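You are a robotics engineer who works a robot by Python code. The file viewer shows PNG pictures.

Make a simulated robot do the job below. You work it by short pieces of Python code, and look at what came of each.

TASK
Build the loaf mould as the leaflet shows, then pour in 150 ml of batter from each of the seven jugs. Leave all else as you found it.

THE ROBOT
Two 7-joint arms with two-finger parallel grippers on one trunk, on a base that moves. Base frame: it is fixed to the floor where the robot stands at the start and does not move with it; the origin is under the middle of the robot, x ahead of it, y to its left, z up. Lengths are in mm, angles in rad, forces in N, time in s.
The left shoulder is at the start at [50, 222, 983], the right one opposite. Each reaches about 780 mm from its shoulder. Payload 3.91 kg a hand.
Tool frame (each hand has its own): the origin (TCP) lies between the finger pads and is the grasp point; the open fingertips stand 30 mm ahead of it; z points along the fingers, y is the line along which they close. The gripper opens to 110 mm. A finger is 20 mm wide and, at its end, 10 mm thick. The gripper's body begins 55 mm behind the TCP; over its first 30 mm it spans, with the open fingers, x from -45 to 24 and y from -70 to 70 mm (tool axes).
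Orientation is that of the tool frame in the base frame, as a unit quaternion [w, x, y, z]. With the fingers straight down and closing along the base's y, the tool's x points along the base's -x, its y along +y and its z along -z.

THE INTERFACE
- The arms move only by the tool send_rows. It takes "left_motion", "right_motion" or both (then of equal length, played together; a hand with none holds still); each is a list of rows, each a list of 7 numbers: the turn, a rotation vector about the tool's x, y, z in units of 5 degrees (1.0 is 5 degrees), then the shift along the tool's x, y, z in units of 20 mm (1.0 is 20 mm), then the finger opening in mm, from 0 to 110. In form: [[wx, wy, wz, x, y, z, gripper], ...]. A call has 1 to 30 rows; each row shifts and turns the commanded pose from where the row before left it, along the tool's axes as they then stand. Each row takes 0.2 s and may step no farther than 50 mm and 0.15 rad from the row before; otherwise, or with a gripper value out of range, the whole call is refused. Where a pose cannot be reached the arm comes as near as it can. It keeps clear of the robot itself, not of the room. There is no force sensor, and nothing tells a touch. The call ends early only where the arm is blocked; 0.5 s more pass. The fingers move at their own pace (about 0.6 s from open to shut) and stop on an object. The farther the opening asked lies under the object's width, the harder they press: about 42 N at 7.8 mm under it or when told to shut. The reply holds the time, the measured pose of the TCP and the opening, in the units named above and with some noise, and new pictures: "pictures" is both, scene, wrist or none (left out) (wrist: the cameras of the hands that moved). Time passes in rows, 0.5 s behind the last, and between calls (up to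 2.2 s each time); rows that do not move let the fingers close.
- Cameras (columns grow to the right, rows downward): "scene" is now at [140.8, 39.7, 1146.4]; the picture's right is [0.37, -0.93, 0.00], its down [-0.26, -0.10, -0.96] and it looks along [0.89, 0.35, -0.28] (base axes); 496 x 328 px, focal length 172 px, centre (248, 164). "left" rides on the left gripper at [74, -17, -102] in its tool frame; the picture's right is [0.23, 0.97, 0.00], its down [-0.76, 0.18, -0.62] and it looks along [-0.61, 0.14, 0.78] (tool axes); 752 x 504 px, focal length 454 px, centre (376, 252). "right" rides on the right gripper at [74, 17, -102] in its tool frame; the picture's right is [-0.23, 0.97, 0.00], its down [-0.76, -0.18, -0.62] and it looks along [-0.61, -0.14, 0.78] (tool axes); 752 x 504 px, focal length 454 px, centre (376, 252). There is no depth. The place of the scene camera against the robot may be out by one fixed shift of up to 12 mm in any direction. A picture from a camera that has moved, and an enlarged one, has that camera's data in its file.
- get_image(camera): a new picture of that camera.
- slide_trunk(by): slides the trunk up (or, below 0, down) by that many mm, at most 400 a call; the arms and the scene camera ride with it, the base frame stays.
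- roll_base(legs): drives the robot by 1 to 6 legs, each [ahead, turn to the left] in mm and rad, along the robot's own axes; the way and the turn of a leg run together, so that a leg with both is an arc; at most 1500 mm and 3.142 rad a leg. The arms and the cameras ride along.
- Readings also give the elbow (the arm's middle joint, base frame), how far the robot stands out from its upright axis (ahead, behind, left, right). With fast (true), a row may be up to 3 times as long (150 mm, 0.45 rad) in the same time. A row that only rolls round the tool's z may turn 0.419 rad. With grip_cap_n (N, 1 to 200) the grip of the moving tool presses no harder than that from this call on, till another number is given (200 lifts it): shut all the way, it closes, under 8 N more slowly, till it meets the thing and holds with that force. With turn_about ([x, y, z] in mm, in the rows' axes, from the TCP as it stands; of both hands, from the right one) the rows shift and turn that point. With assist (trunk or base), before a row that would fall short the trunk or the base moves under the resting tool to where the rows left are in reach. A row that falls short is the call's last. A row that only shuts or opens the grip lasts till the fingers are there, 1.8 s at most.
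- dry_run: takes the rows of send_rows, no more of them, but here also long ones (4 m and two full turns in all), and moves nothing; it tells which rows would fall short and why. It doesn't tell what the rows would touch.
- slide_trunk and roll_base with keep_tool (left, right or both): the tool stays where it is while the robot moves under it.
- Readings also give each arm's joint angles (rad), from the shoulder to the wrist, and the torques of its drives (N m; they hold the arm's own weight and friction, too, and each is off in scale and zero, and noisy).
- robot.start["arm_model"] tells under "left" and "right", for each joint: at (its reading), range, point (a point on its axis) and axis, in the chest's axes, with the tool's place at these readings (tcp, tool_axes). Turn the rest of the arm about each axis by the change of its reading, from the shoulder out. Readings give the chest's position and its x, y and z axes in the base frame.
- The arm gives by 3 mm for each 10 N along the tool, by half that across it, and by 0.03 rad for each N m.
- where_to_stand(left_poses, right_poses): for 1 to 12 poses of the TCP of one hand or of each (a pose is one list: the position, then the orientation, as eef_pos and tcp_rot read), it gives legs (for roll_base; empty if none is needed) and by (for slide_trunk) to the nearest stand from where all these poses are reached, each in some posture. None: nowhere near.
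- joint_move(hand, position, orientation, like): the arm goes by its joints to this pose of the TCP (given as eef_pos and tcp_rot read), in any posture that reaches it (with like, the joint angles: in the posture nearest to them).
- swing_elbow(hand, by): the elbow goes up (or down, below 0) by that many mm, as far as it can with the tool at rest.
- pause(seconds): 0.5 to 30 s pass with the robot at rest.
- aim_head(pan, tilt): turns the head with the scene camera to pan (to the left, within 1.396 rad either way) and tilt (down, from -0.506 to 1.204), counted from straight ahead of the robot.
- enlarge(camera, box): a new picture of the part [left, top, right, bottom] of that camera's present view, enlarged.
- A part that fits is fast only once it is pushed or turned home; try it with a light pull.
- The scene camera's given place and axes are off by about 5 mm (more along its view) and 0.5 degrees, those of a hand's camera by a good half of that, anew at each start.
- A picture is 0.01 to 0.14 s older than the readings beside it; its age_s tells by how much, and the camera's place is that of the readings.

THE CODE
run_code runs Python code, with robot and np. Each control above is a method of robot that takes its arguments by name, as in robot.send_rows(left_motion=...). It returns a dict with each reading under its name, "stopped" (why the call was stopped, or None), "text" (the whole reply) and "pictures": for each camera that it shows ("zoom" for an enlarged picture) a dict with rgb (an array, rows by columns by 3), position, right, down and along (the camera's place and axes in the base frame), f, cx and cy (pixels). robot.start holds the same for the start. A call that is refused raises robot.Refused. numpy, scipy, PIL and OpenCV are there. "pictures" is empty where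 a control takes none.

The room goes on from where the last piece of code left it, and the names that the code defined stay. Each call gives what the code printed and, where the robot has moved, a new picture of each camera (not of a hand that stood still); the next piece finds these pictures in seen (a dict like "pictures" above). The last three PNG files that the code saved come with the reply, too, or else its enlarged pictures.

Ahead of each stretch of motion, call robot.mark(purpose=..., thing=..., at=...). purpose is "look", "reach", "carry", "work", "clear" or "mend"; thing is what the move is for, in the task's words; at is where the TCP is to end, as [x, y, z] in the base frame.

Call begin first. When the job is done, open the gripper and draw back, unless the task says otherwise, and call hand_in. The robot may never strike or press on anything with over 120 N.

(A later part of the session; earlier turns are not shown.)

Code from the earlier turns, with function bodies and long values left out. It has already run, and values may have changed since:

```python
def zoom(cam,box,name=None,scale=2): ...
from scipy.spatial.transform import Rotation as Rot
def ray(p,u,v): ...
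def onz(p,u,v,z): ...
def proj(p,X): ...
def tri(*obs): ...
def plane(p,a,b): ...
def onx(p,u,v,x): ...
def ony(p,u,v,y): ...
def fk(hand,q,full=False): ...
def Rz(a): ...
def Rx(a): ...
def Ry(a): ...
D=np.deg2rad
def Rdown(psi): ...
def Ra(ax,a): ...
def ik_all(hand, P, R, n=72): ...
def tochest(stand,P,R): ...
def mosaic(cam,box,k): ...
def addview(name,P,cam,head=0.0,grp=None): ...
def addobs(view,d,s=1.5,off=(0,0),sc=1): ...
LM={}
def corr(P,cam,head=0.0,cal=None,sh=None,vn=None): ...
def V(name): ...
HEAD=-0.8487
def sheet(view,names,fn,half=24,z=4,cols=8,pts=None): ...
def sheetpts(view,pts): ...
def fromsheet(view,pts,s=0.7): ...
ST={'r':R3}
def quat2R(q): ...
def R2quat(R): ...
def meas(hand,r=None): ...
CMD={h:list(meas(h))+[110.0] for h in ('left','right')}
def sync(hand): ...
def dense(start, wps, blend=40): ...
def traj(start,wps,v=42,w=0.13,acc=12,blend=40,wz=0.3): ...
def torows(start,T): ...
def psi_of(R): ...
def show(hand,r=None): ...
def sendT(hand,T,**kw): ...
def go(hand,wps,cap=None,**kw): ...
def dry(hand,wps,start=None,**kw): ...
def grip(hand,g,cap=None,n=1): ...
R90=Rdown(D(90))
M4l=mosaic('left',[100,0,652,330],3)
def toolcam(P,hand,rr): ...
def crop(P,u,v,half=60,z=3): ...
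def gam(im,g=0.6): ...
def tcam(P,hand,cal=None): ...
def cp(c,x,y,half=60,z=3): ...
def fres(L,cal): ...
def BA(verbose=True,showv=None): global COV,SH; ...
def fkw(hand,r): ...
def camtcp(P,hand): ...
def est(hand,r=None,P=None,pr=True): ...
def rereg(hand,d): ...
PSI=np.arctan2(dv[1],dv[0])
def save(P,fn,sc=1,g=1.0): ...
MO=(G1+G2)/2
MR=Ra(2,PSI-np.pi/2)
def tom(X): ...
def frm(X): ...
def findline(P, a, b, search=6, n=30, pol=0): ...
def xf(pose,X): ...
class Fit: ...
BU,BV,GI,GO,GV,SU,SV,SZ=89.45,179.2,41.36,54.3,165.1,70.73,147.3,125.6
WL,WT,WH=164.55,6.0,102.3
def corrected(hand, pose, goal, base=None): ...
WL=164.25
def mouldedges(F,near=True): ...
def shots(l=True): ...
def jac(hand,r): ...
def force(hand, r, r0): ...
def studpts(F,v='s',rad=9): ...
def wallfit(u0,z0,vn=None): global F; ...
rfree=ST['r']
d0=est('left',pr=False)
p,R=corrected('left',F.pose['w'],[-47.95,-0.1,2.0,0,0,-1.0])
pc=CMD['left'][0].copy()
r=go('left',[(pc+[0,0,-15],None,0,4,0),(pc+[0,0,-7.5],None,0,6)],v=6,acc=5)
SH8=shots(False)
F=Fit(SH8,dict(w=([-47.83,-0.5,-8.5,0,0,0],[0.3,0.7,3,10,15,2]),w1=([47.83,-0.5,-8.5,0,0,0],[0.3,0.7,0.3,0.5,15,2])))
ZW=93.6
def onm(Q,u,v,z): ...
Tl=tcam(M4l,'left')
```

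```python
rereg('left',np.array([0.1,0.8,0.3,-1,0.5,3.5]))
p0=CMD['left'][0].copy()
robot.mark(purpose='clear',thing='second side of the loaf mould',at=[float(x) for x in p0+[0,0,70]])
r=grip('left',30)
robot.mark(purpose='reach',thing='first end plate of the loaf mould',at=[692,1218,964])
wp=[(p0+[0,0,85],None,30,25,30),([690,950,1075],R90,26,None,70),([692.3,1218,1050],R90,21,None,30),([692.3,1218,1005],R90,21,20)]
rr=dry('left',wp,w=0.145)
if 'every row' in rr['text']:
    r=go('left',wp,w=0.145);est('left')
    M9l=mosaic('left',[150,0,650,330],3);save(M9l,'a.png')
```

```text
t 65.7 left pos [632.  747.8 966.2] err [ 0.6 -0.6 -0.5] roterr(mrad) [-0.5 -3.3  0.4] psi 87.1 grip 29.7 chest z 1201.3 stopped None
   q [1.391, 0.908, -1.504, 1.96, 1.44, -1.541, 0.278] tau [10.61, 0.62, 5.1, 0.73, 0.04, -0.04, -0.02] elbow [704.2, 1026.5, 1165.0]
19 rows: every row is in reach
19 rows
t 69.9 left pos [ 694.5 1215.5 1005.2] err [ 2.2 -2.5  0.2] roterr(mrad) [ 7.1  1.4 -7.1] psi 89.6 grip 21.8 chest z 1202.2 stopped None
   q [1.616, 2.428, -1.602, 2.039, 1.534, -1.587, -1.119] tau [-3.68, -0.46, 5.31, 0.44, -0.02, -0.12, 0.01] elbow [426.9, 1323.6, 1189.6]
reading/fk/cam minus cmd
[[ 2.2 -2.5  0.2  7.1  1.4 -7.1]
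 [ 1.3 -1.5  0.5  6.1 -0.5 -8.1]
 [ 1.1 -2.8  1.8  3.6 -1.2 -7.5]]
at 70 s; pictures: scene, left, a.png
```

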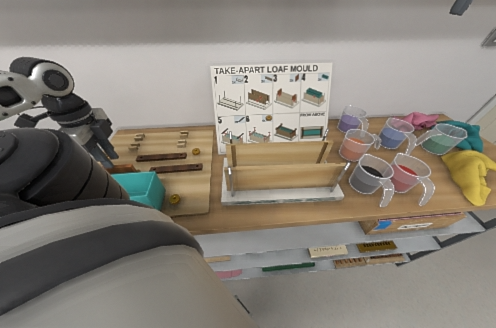

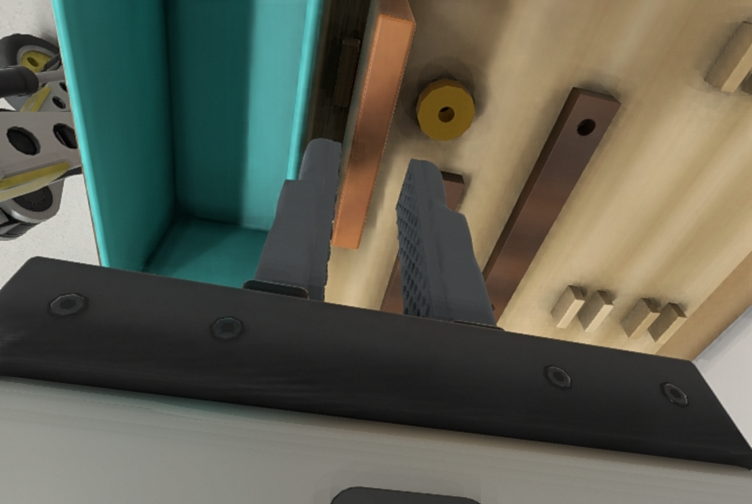

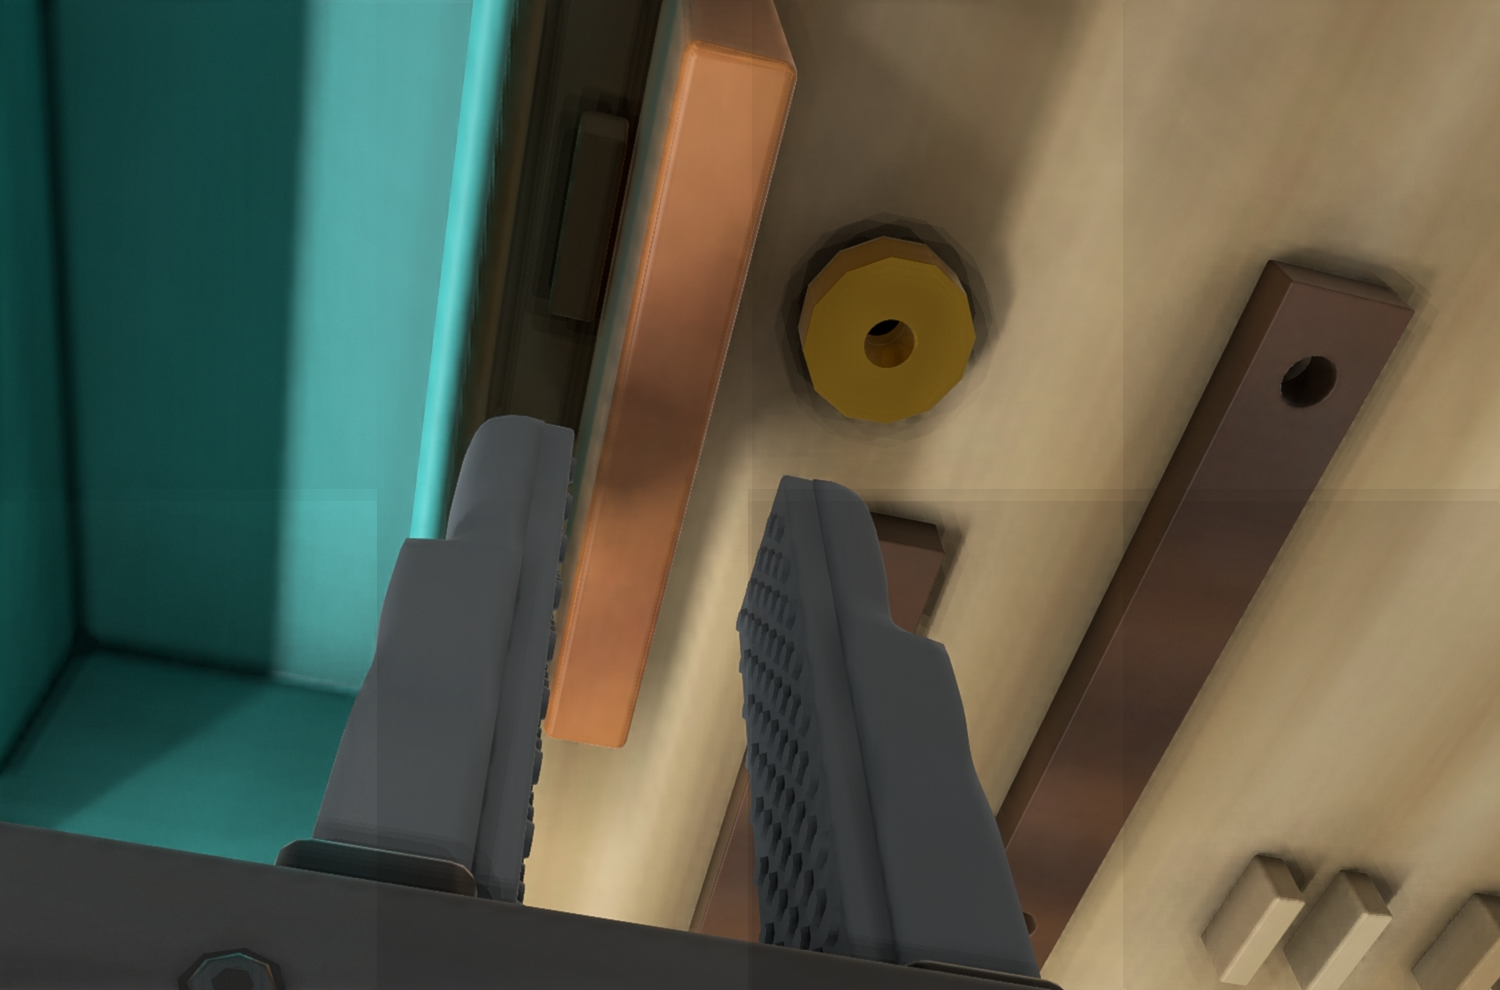

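```python
addview('l9',M9l,'left');addobs('l9',dict(nutC=(889,343),bar2_l=(1308,381)),0.8);addobs('l9',dict(e1_nl=(688,40),e1_fl=(795,64),e1_nr=(546,736),e1_fr=(625,748)),3)
BA(showv=['l9'])
def handpose(Q,hand):
    # true hand pose from a corrected hand camera
    T=tcam(Q,hand);Rt=np.array([T['right'],T['down'],T['along']]).T;Rw=np.array([Q['right'],Q['down'],Q['along']]).T
    R=Rw@Rt.T;return Q['position']-R@T['position'],R
ph,Rh=handpose(V('l9'),'left');print(ph,1000*Rot.from_matrix(Rh@CMD['left'][1].T).as_rotvec())
E1=np.mean([LM['e1_'+k] for k in ('nl','fl','nr','fr')],0);E2=np.mean([LM['e2_'+k] for k in ('nl','fl','nr','fr')],0);print(E1,E2,np.mean([LM[k] for k in ('g1_fl','g1_fr','g1_nl','g1_nr')],0))
print([onz(V('l9'),u,v,E1[2]) for u,v in [(686,38),(797,62),(545,737),(626,749)]],onz(V('l9'),500,50,956))
```

```text
cost 39.8 n 165
scene [ -0.6  -2.    3.  -10.2   1.9   0.7] +- [1.8 2.6 3.2 1.4 1.3 1.2]
left [ 0.8  3.  -3.8  0.1  5.2  3.5] +- [0.2 0.3 0.4 1.3 1.1 0.6]
right [-0.5 -0.6  2.5  0.4  3.8  1. ] +- [0.9 1.  1.  1.6 1.4 1.3]
shift [-1.5  0.7  3.4]
l9 rms 0.99 [ 0.5 -0.4 -0.2  0.1 -0.  -0.1] []
[ 693.7 1215.8 1006.6] [ 3.7 -1.1 -7.4]
[ 692.2 1217.8  962.1] [ 692.2 1327.8  962.1] [630.7 749.3 884.9]
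[array([ 686.1, 1262.8,  962.1]), array([ 697.6, 1263.2,  962.1]), array([ 686.7, 1172.5,  962.1]), array([ 698.2, 1172.8,  962.1])] [ 667.7 1256.4  956. ]
at 70 s; pictures: none, as the robot has not moved
```

```python
rereg('left',np.array([1.2,-1.8,1.3,3,-0.5,-6]))
r=go('left',[([692.3,1217.8,985],R90,21,20,10),([692.3,1217.8,964],R90,21,12)],v=30)
r=grip('left',0);d=est('left')
Mg=mosaic('left',[250,0,500,330],3);save(Mg,'a.png')
```

```text
4 rows
t 71.2 left pos [ 693.1 1217.9  964.9] err [0.8 0.1 0.9] roterr(mrad) [-2.8  2.8  0. ] psi 90.0 grip 21.8 chest z 1199.7 stopped None
   q [1.648, 2.431, -1.745, 2.019, 1.468, -1.485, -1.124] tau [-3.52, -0.98, 5.01, 0.62, -0.04, -0.02, 0.03] elbow [427.9, 1323.2, 1181.9]
t 71.7 left pos [ 693.1 1217.8  964.9] err [0.8 0.  0.9] roterr(mrad) [-2.8  2.8  0. ] psi 90.0 grip 11.4 chest z 1199.7 stopped None
   q [1.648, 2.431, -1.745, 2.019, 1.468, -1.484, -1.124] tau [-4.05, -1.34, 5.03, 0.51, 0.0, -0.1, 0.04] elbow [426.3, 1325.4, 1182.3]
reading/fk/cam minus cmd
[[ 0.8  0.   0.9 -2.8  2.8  0. ]
 [ 1.4  0.  -0.9 -3.8  0.8  0.8]
 [ 1.2 -1.6  1.4 -5.2  1.6  0.2]]
at 72 s; pictures: scene, left, a.png
```

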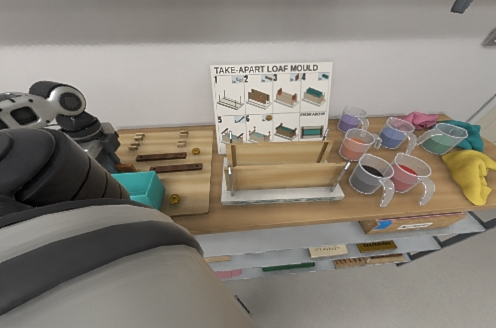

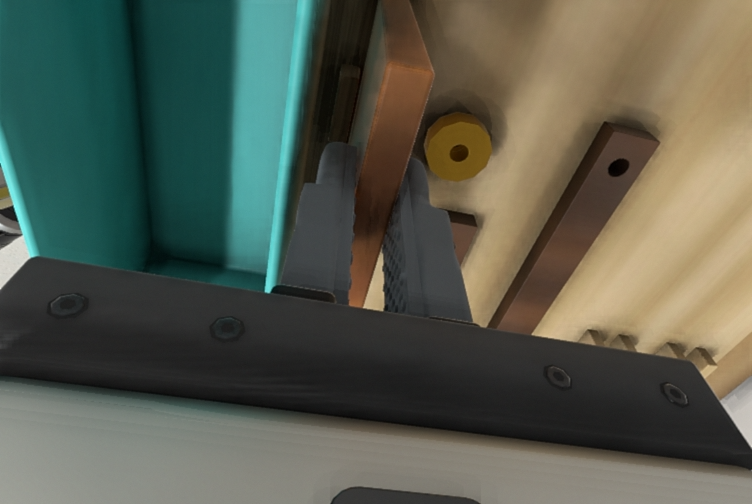

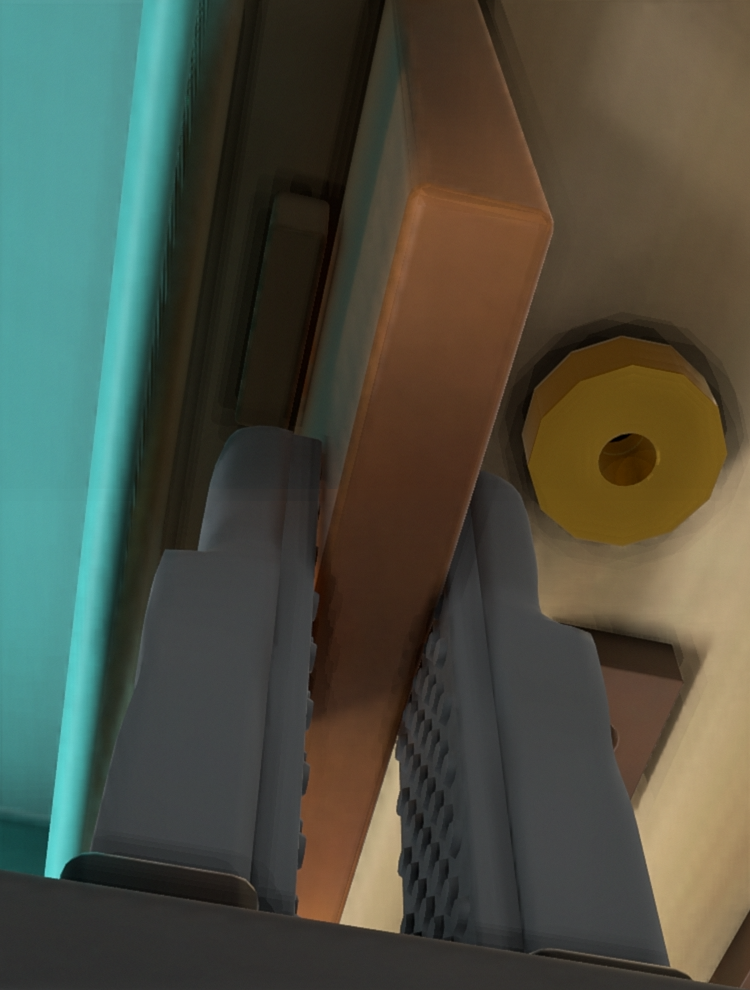

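```python
Tl=tcam(Mg,'left');print([onz(Tl,u,v,2.6) for u,v in [(414,182),(553,214)]])
RE=Rdown(PSI-np.pi/2);p0=CMD['left'][0].copy();tg=frm([0,-142.2,195.5])
wp=[(p0+[0,0,115],None,0,28,20),([705,1000,1125],Rdown(D(50)),0,None,80),([tg[0],tg[1],1120],RE,0,None,25),(tg,RE,0,15)]
rr=dry('left',wp,w=0.145)
if 'every row' in rr['text']:
    robot.mark(purpose='carry',thing='first end plate of the loaf mould',at=[float(tg[0]),float(tg[1]),982])
    r=go('left',wp,w=0.145);est('left')
    SH9=dict(s=corr(mosaic('scene',[270,120,352,200],6),'scene',HEAD),r=corr(mosaic('right',[420,30,640,190],5),'right'),l=corr(mosaic('left',[150,0,650,330],3),'left'))
    save(SH9['s'],'a.png',2);save(SH9['r'],'b.png');save(SH9['l'],'c.png')
```

```text
[array([45.2, -5.9,  2.6]), array([45.4,  5.3,  2.6])]
24 rows: every row is in reach
24 rows
t 76.9 left pos [ 674.7  603.8 1079.9] err [ 3.3 -1.2 -1. ] roterr(mrad) [-2.  2.  2.] psi -2.6 grip 11.0 chest z 1202.1 stopped None
   q [1.621, 0.433, -1.417, 1.222, 1.553, -1.747, -1.548] tau [15.43, -1.11, 4.99, 0.06, -0.06, -0.01, -0.02] elbow [674.9, 887.1, 1220.0]
reading/fk/cam minus cmd
[[ 3.3 -1.2 -1.  -2.   2.   2. ]
 [ 2.7 -0.3 -0.7 -3.5 -0.3  2.2]
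 [ 2.2 -0.8  1.  -4.3 -0.6  2.1]]
at 77 s; pictures: scene, left, a.png, b.png, c.png
```

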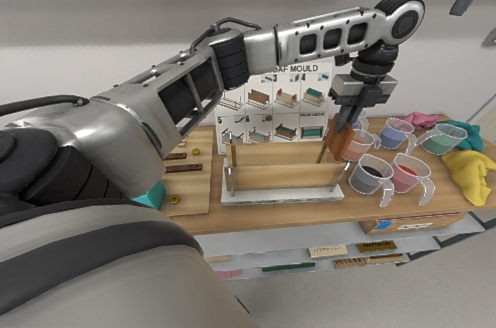

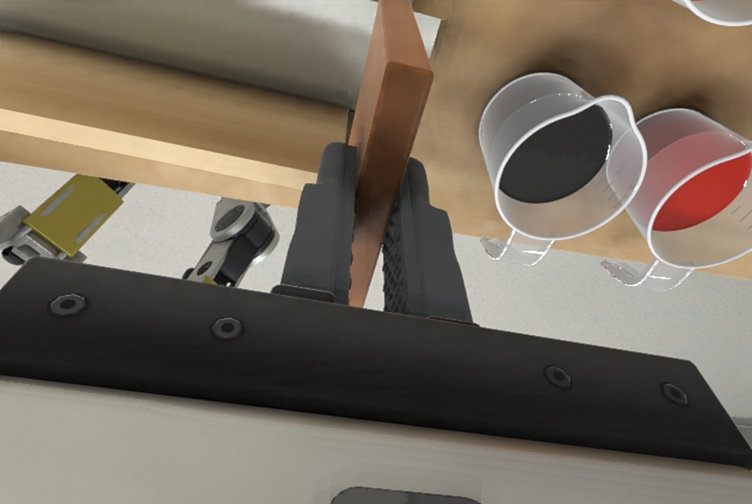

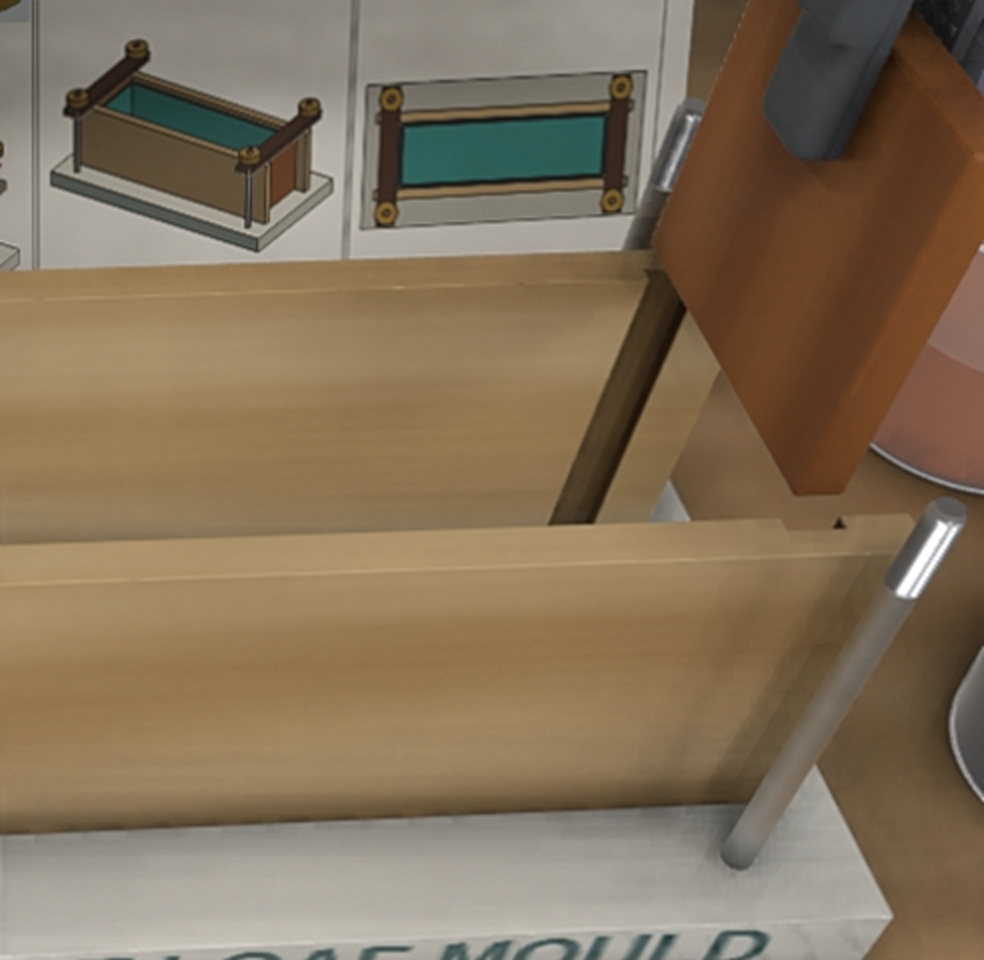

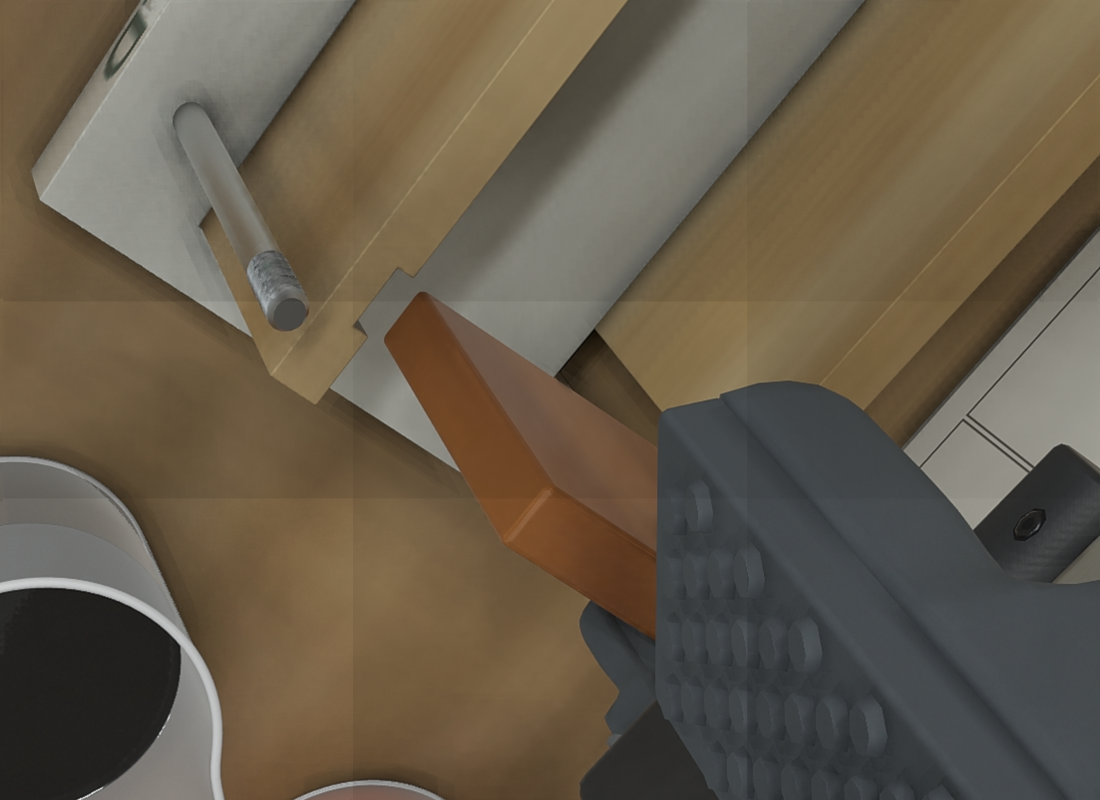

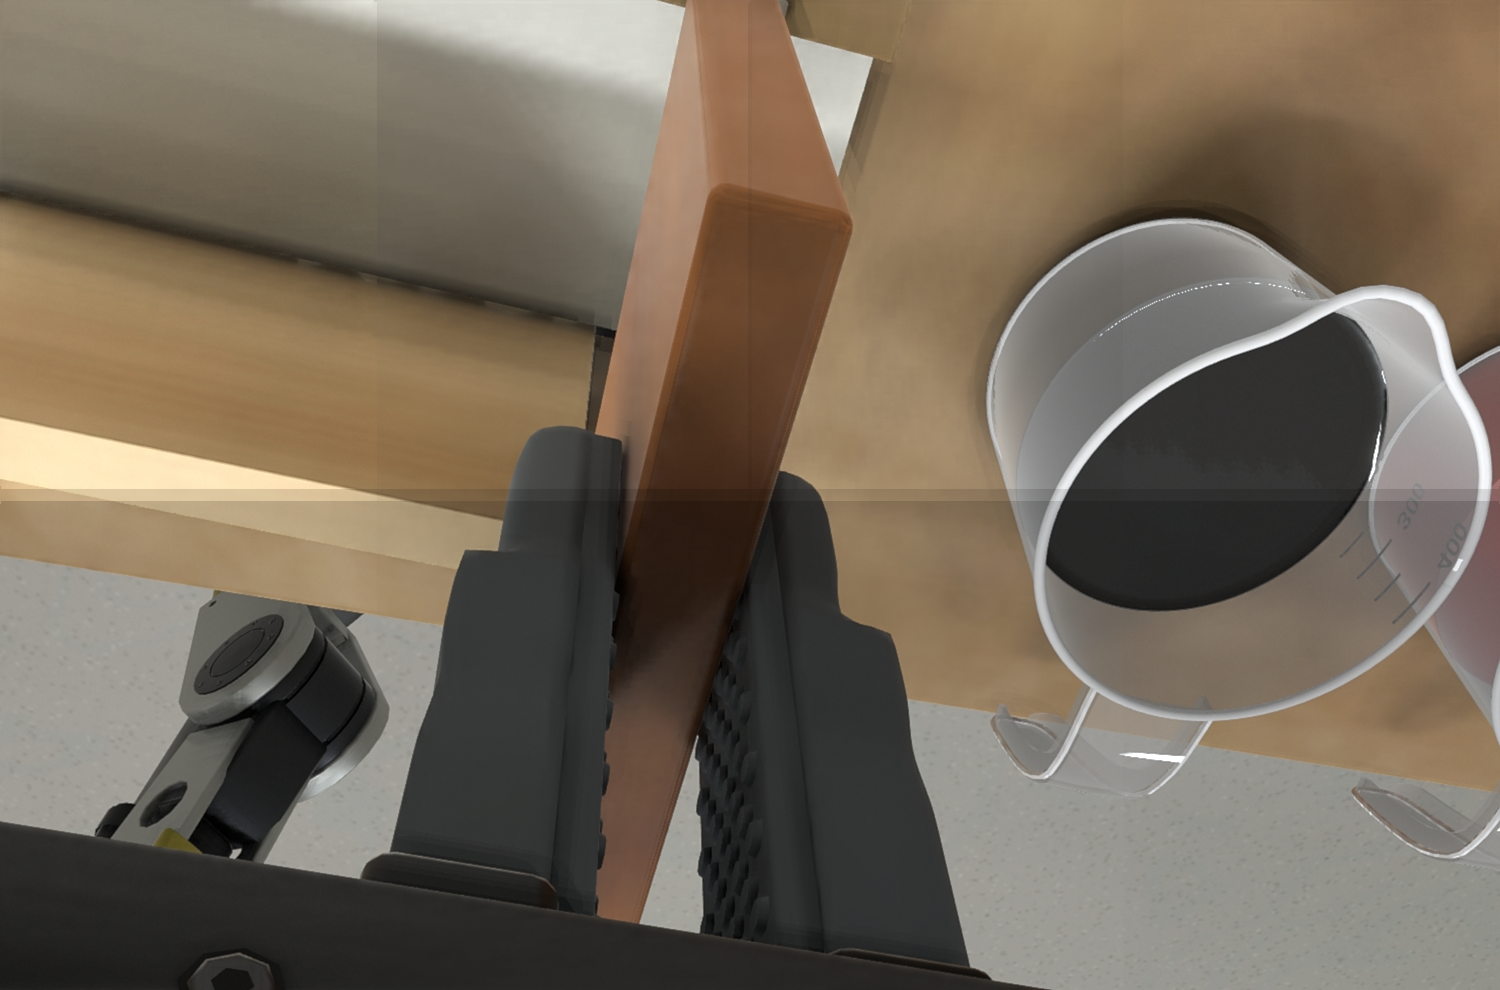

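```python
EW,ET,EH=45.2,5.75,93.5
F=Fit(SH9,dict(e=([0,-142.2,98,0,0,0],[5,5,3,10,10,10]),w=([-47.83,-0.7,-8.7,0,0,0],[0.3,0.3,0.2,0.5,15,2]),w1=([47.83,-0.7,-8.7,0,-4,0],[0.3,0.3,0.2,0.5,10,2])))
F.point('s',None,[-SU,-SV,SZ],947/2,511/2);F.point('r',None,[-SU,-SV,SZ],288,314,1);F.point('r',None,[-GO,-GV,0],200,228);F.point('s',None,[-BU,-BV,0],893/2,916/2);F.point('r',None,[-BU,-BV,0],41,200)
F.solve(False)
F.edge('s',None,[-GO,-120,0],[-GO,130,0],3);F.edge('r',None,[-GO,-140,0],[-GO,0,0],4);F.edge('r',None,[-85,-BV,0],[-55,-BV,0],4);F.edge('r',None,[GI,-160,0],[GI,30,0],3,px=[(606,320),(855,10)]);F.edge('r',None,[-15,-BV,0],[15,-BV,0],3,px=[(340,394),(445,462)])
for o in ('w','w1'): F.edge('s',o,[WT,-130,WH],[WT,-30,WH],4)
F.edge('r','w',[WT,-130,WH],[WT,-70,WH],4,px=[(420,268),(620,8)]);F.edge('r','w1',[WT,-130,WH],[WT,-70,WH],4,px=[(875,405),(1090,165)])
F.edge('l','w',[WT,-130,WH],[WT,-70,WH],4,px=[(10,420),(495,519)]);F.edge('l',None,[GI,-130,0],[GI,-70,0],3,px=[(796,37),(868,55)]);F.edge('l',None,[20,-BV,0],[30,-BV,0],3,px=[(872,62),(843,168)])
F.edge('l','w',[WT,-134.6,WH],[WT,-134.6,10],3,px=[(594,335),(587,422)])
# plate
F.edge('r','e',[-EW,-ET,0],[-EW,ET,0],3,px=[(388,334),(418,297)]);F.edge('r','e',[-EW,-ET,0],[-EW,-ET,EH],3,px=[(388,348),(498,532)]);F.edge('r','e',[-EW,ET,0],[EW,ET,0],3,px=[(435,298),(650,446)]);F.edge('r','e',[-EW,-ET,EH],[EW,-ET,EH],3,px=[(515,551),(645,634)])
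F.edge('s','e',[-EW,-ET,0],[-EW,ET,0],2,px=[(798/2,494/2),(836/2,493/2)]);F.edge('s','e',[-EW,ET,0],[EW,ET,0],2,px=[(660/2,256/2),(788/2,484/2)]);F.edge('s','e',[-EW,-ET,0],[-EW,-ET,EH],2,px=[(846/2,484/2),(975/2,256/2)]);F.edge('s','e',[EW,ET,0],[EW,ET,EH],2,px=[(657/2,230/2),(745/2,10/2)])
F.edge('l','e',[EW,-ET,0],[EW,-ET,EH],3,px=[(783,10),(848,205)]);F.edge('l','e',[-EW,ET,0],[EW,ET,0],3,px=[(684,10),(600,410)]);F.edge('l','e',[-EW,-ET,EH],[EW,-ET,EH],3,px=[(850,240),(783,465)])
F.solve()
print([onm(F.cam('r'),u,v,ZW) for u,v in [(415,277),(399,267),(353,326),(367,336)]],onm(F.cam('s'),645/2,271/2,ZW))
```

```text
s [-0.3  0.1 -1.   0.5 -0.6  0. ]
r [ 2.   3.1 -0.3  4.8 -1.6  0.5]
l [-3.   8.1 -2.1 64.2 14.1 -3.1]
e [3.34, -141.02, 100.73, 3.98, -6.5, 0.67] +- [0.34, 0.23, 0.53, 2.16, 5.06, 2.02]
w [-47.71, -2.35, -16.3, 0.17, 36.27, 0.45] +- [0.31, 0.27, 0.81, 0.52, 5.03, 2.0]
w1 [47.88, -0.7, -8.76, 0.06, 2.86, -0.73] +- [0.29, 0.3, 0.2, 0.5, 4.24, 1.75]
  big s w [   6.  -130.   102.3] [  6.  -30.  102.3] [5.  5.4]
  big r w [   6.  -130.   102.3] [  6.  -70.  102.3] [-3.2 -0.8]
  big l w [   6.  -130.   102.3] [  6.  -70.  102.3] [-0.   4.1]
  big l None [  41.4 -130.     0. ] [ 41.4 -70.    0. ] [-1.5 -0.5]
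  big l w [   6.  -134.6  102.3] [   6.  -134.6   10. ] [ 1.7 -0.3]
  big r e [-45.2  -5.8   0. ] [-45.2  -5.8  93.5] [ 0.3 -2. ]
  big s e [-45.2   5.8   0. ] [45.2  5.8  0. ] [0.1 1.6]
  big l e [45.2 -5.8  0. ] [45.2 -5.8 93.5] [-29.4   0.1]
  big l e [-45.2   5.8   0. ] [45.2  5.8  0. ] [-4.9 -1. ]
  big s None [ -70.7 -147.3  125.6] [473.5 255.5] [ 1.3 -1.4]
  big r None [ -70.7 -147.3  125.6] [288. 314.] [-0.1 -4.7]
  big r None [ -54.3 -165.1    0. ] [200. 228.] [-1.8 -1.5]
  big r None [ -89.5 -179.2    0. ] [ 41. 200.] [-1.8 -0.1]
[array([ -41.6, -135.3,   93.6]), array([ -45.6, -135.4,   93.6]), array([ -45.8, -148.9,   93.6]), array([ -42.1, -149. ,   93.6])] [  45.4 -135.7   93.6]
at 77 s; pictures: none, as the robot has not moved
```

```python
F.E=[(e[0],'w1',np.array([-WT,-160,WH]),np.array([-WT,-100,WH]))+e[4:] if (e[0]=='l' and e[1] is None and e[2][0]==GI) else e for e in F.E]
F.vn={k:np.zeros(6) for k in F.vn};F.pose={k:np.array(v[0],float) for k,v in F.objs.items()}
F.solve()
print([onm(F.cam('r'),u,v,ZW) for u,v in [(415,277),(399,267),(353,326),(367,336)]],onm(F.cam('s'),645/2,271/2,ZW))
```

```text
s [-0.1 -0.4 -0.5 -0.4 -0.1 -0.1]
r [ 0.8  0.1 -1.1 -0.5  0.3  1.3]
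l [-1.9 -0.1 -0.4 -0.5 -1.9 -1.4]
e [1.96, -140.45, 102.35, -1.77, -3.12, 1.18] +- [0.18, 0.12, 0.29, 1.16, 1.87, 1.46]
w [-47.81, -0.79, -8.63, -0.02, -0.56, -2.98] +- [0.29, 0.13, 0.18, 0.49, 3.64, 1.64]
w1 [47.84, -0.7, -8.78, 0.07, -1.92, 0.7] +- [0.29, 0.3, 0.18, 0.49, 3.66, 1.53]
  big r None [ -54.3 -165.1    0. ] [200. 228.] [-1.6 -1.4]
  big r None [ -89.5 -179.2    0. ] [ 41. 200.] [-1.6  0.1]
[array([ -42.1, -134.9,   93.6]), array([ -46.1, -135.1,   93.6]), array([ -46.3, -148.6,   93.6]), array([ -42.6, -148.7,   93.6])] [  45.5 -136.    93.6]
at 77 s; pictures: none, as the robot has not moved
```

```python
robot.mark(purpose='work',thing='first end plate into its slots',at=[669,603,982])
rfree=ST['r'];d0=est('left',pr=False)
p,R=corrected('left',F.pose['e'],[-0.3,-142.1,98.5,0,0,-1.5])
r=go('left',[(p,R,0,3,0),(p+[0,0,-6],R,0,2)],v=3,acc=3);print(est('left')-d0);force('left',r,rfree)
save(mosaic('scene',[300,130,352,175],6),'b.png',3);save(mosaic('right',[450,60,575,144],6),'c.png',1.5)
```

```text
5 rows
t 78.1 left pos [ 670.6  603.5 1072.6] err [1.3 0.2 1.6] roterr(mrad) [-1.9 -3.   4.7] psi -2.6 grip 11.0 chest z 1202.1 stopped None
   q [1.602, 0.435, -1.421, 1.237, 1.543, -1.733, -1.534] tau [15.37, -0.18, 5.14, 0.49, 0.01, -0.06, 0.06] elbow [674.0, 888.5, 1214.7]
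reading/fk/cam minus cmd
[[ 1.3  0.2  1.6 -1.9 -3.   4.7]
 [ 1.9  1.4 -1.  -2.8 -4.   7.9]
 [ 0.4  0.7  1.1 -5.6 -2.4  3.5]]
[-1.6  1.5  0.8 -0.2 -3.5  3.3]
F [-1.7  5.9 -0.5] M [-1.06, -0.24, 0.08]
at 78 s; pictures: scene, left, b.png, c.png
```

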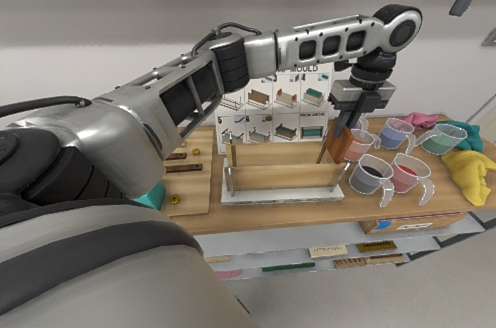

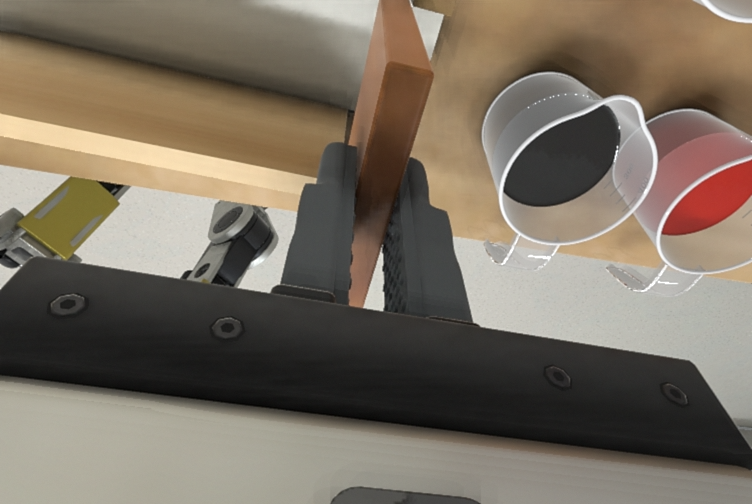

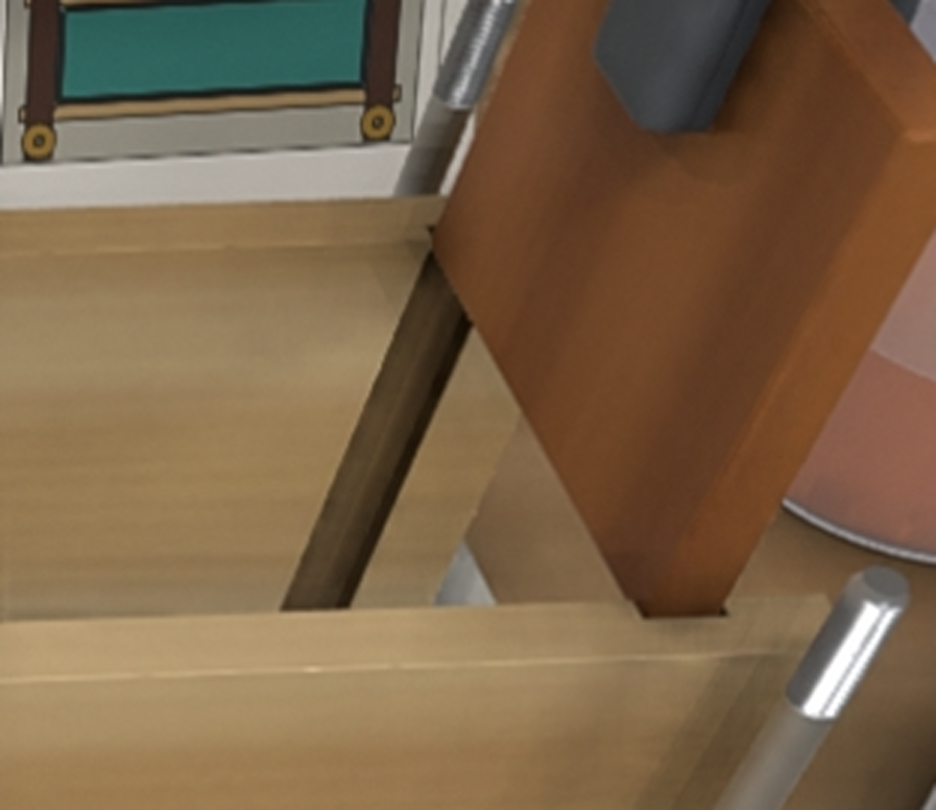

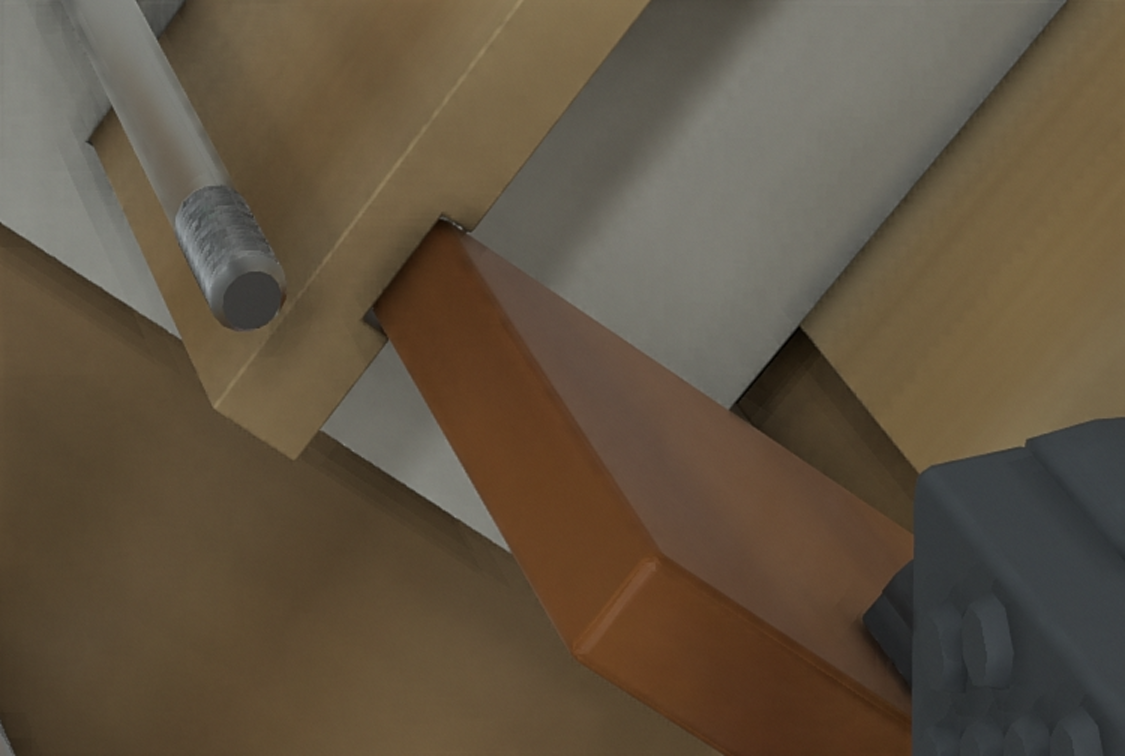

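```python
pc=CMD['left'][0].copy()
r=go('left',[(pc+[0,0,-8],None,0)],v=4,acc=4);d=est('left')-d0;print(d);force('left',r,rfree)
if d[2]<2.5:
    r=go('left',[(pc+[0,0,-80],None,0,12,0),(pc+[0,0,-97],None,0,6)],v=12,acc=5);d=est('left')-d0;print(d);force('left',r,rfree)
save(mosaic('scene',[270,130,352,205],6),'b.png',2);save(mosaic('right',[420,30,620,164],5),'c.png',1)
```

```text
3 rows
t 79.0 left pos [ 671.1  604.8 1063.5] err [1.8 1.5 0.5] roterr(mrad) [-3.9 -3.   4.7] psi -2.6 grip 11.0 chest z 1202.2 stopped None
   q [1.588, 0.436, -1.424, 1.244, 1.534, -1.719, -1.532] tau [15.45, -0.03, 5.2, 0.26, 0.07, -0.03, 0.04] elbow [674.4, 892.0, 1209.0]
reading/fk/cam minus cmd
[[ 1.8  1.5  0.5 -3.9 -3.   4.7]
 [ 0.9  0.8 -0.5 -4.6 -4.7  5.4]
 [-0.3  1.4  1.2 -5.1 -1.3  5.2]]
[-2.   2.   0.6 -1.3 -3.3  3. ]
F [-0.8  5.2 -0.1] M [-0.95, -0.02, 0.06]
11 rows
t 81.4 left pos [671.4 603.8 978.9] err [2.1 0.5 4.9] roterr(mrad) [ 2.1 -3.1  2.7] psi -2.7 grip 11.0 chest z 1205.4 stopped None
   q [1.447, 0.438, -1.484, 1.237, 1.456, -1.569, -1.546] tau [10.06, -1.32, 2.98, 1.16, 0.3, 0.25, 0.07] elbow [671.3, 893.2, 1174.7]
reading/fk/cam minus cmd
[[ 2.1  0.5  4.9  2.1 -3.1  2.7]
 [ 2.  -0.1  5.7  0.5 -1.9  3.2]
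 [ 0.3  1.2  7.  -0.8 -1.1  3.9]]
[-1.3  1.3  6.1  3.9 -2.4  1.2]
F [-5.   6.8 -9.4] M [-1.53, -0.55, 0.09]
at 81 s; pictures: scene, left, b.png, c.png
```

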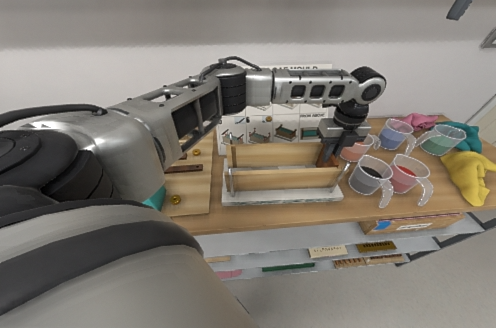

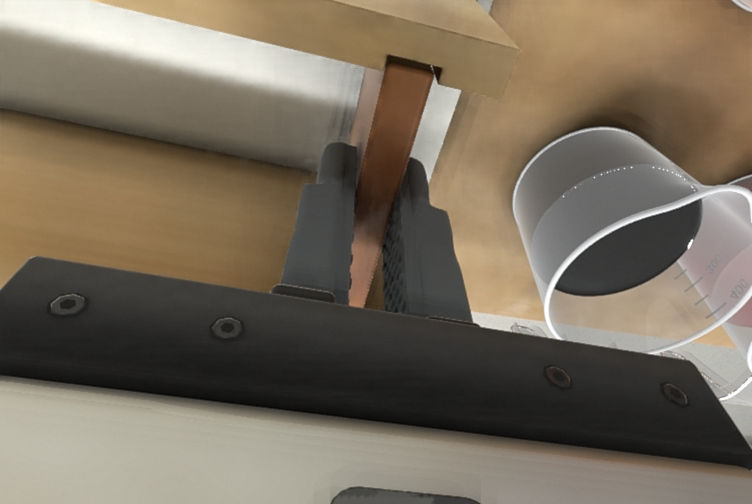

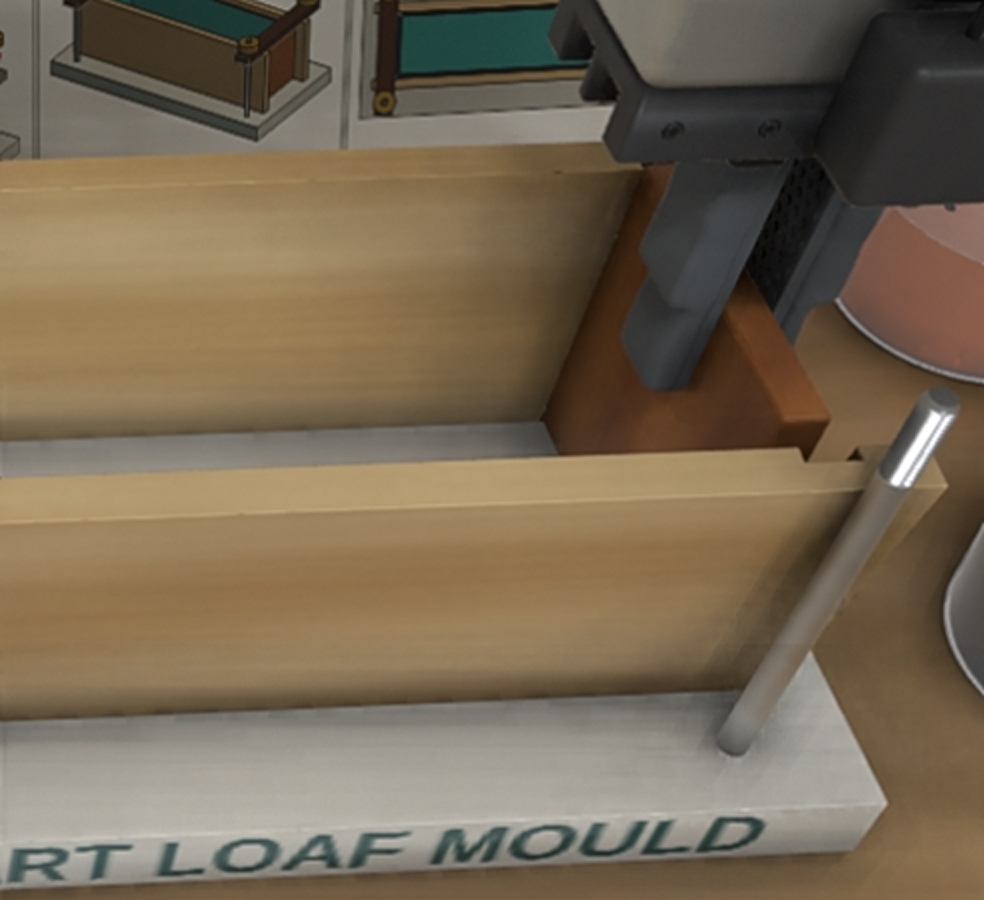

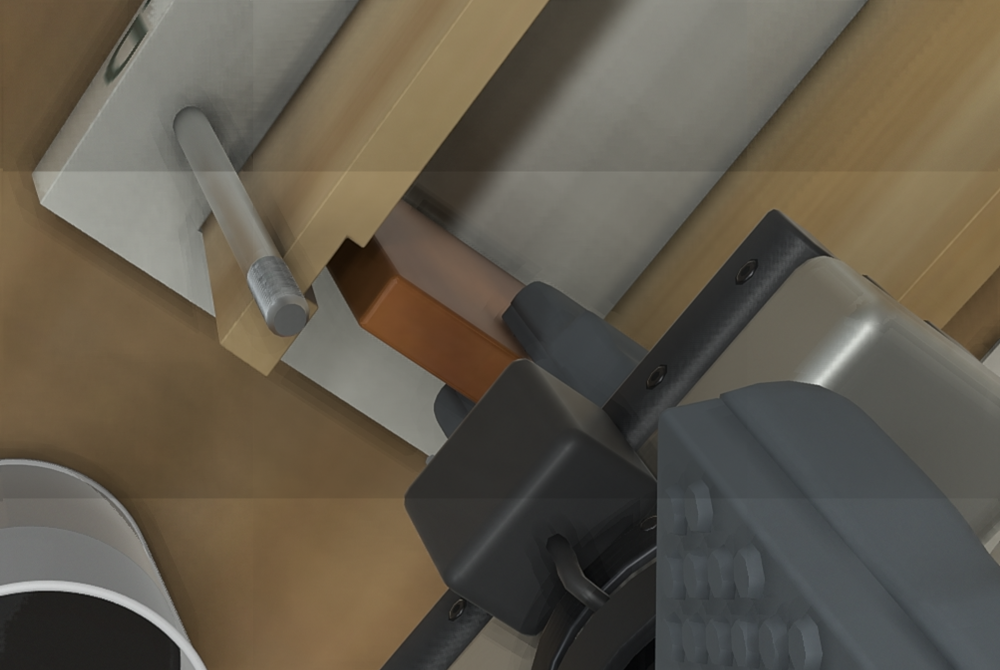

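```python
SHa=dict(s=corr(mosaic('scene',[212,130,352,210],6),'scene',HEAD),r=corr(mosaic('right',[420,0,620,164],5),'right'),l=corr(mosaic('left',[200,0,600,200],3),'left'))
save(SHa['s'],'a.png',2);save(SHa['l'],'c.png',1,0.7)
```

```text
at 81 s; pictures: a.png, c.png
```

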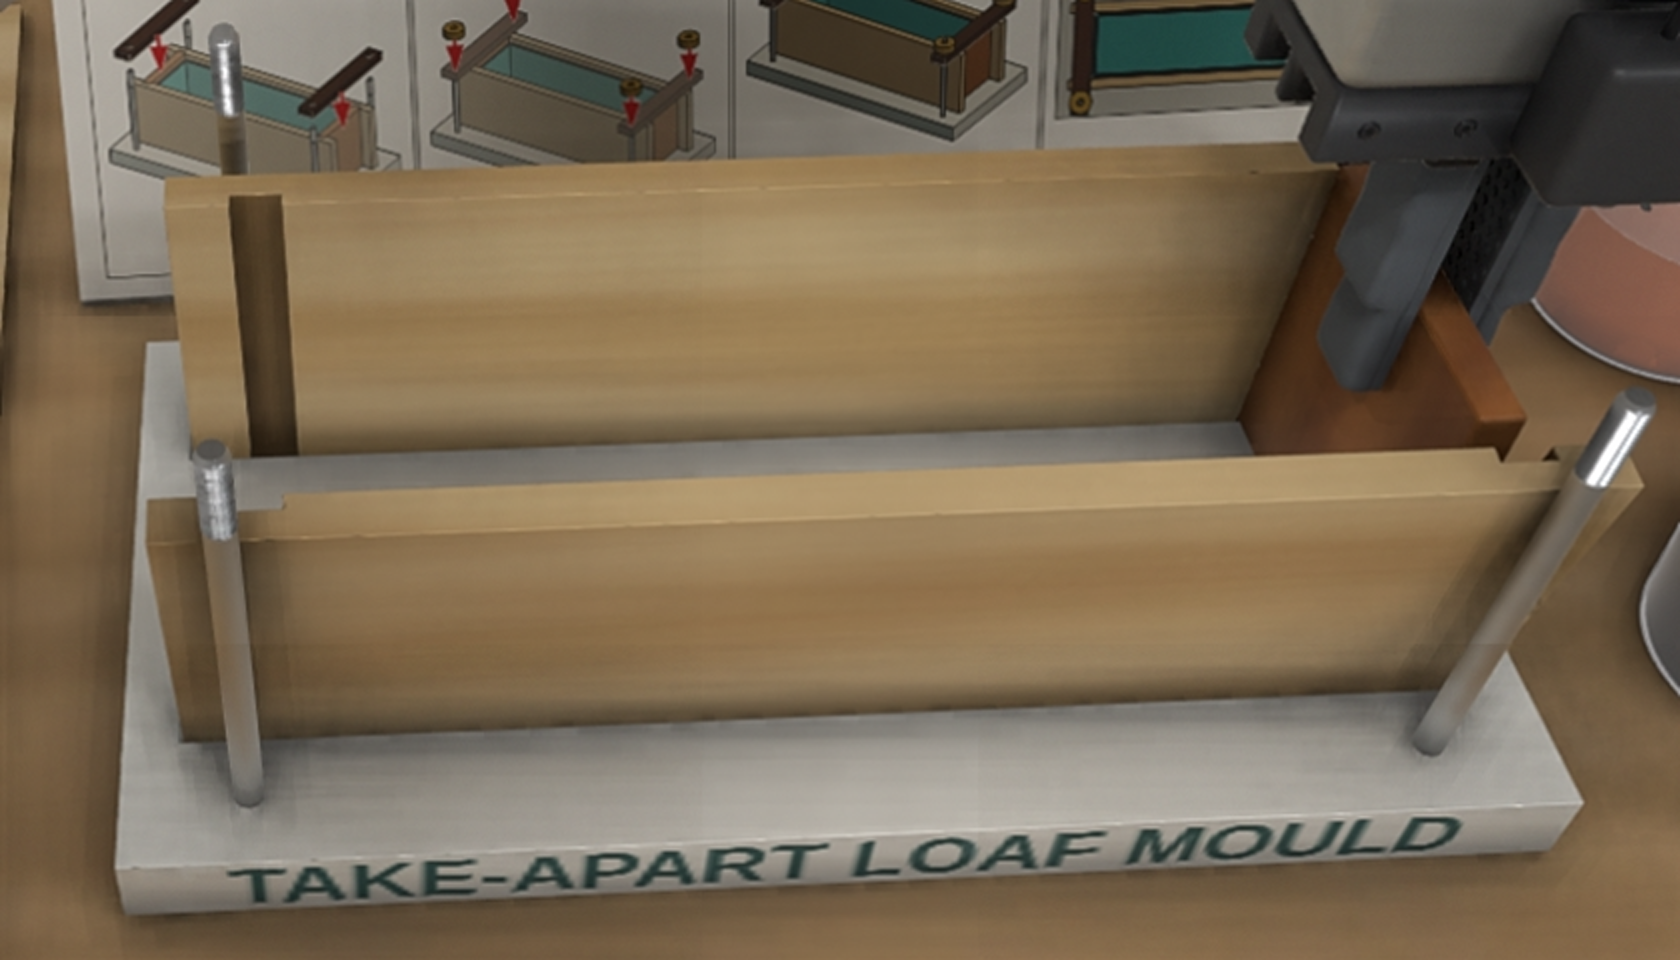

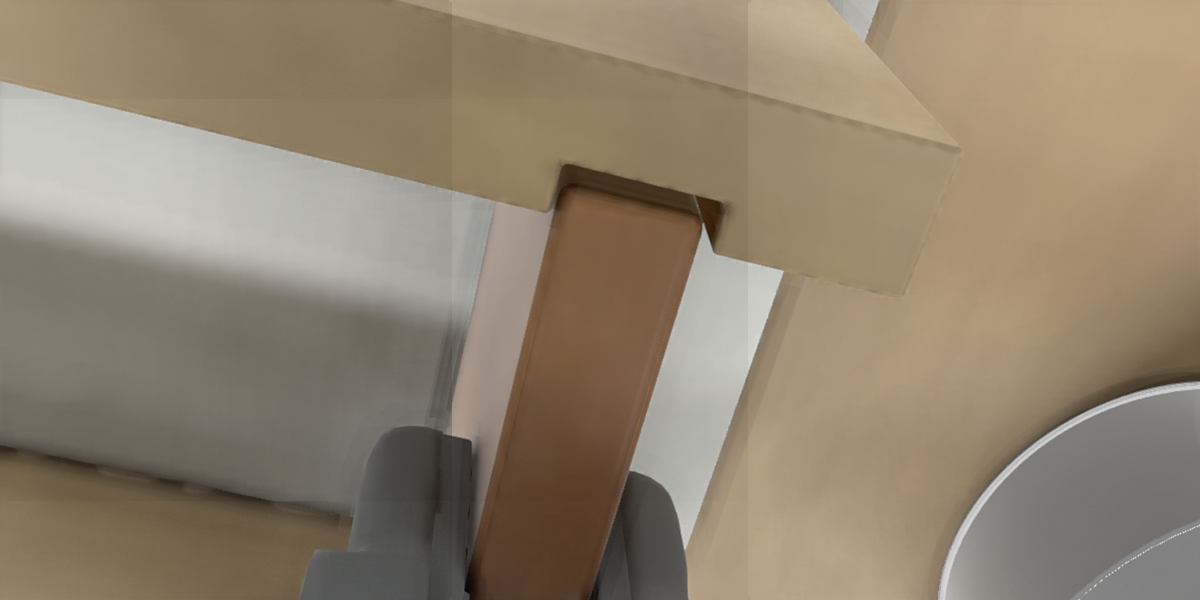

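```python
robot.mark(purpose='mend',thing='near side of the loaf mould, leaning outward',at=[672,604,980])
r=go('left',[(CMD['left'][0]+MR@[1.0,0,0]+[0,0,5],None,0)],v=3,acc=3);print(est('left')-d0)
save(mosaic('scene',[290,130,352,175],6),'b.png',2);save(mosaic('left',[330,20,480,120],5),'c.png',1,0.7)
```

```text
3 rows
t 82.1 left pos [671.3 604.1 980. ] err [1.  0.9 1. ] roterr(mrad) [4.2 0.8 4.7] psi -2.6 grip 11.0 chest z 1205.0 stopped None
   q [1.447, 0.436, -1.482, 1.232, 1.457, -1.573, -1.548] tau [14.02, -0.03, 4.66, 0.56, -0.05, 0.11, -0.04] elbow [673.9, 889.0, 1172.8]
reading/fk/cam minus cmd
[[ 1.   0.9  1.   4.2  0.8  4.7]
 [ 1.7 -0.5  0.4  3.7  0.3  4.3]
 [ 0.1 -0.5  3.4  1.9  0.8  3. ]]
[-1.8  0.7  1.8  6.5  0.3  1.9]
at 82 s; pictures: scene, b.png, c.png
```

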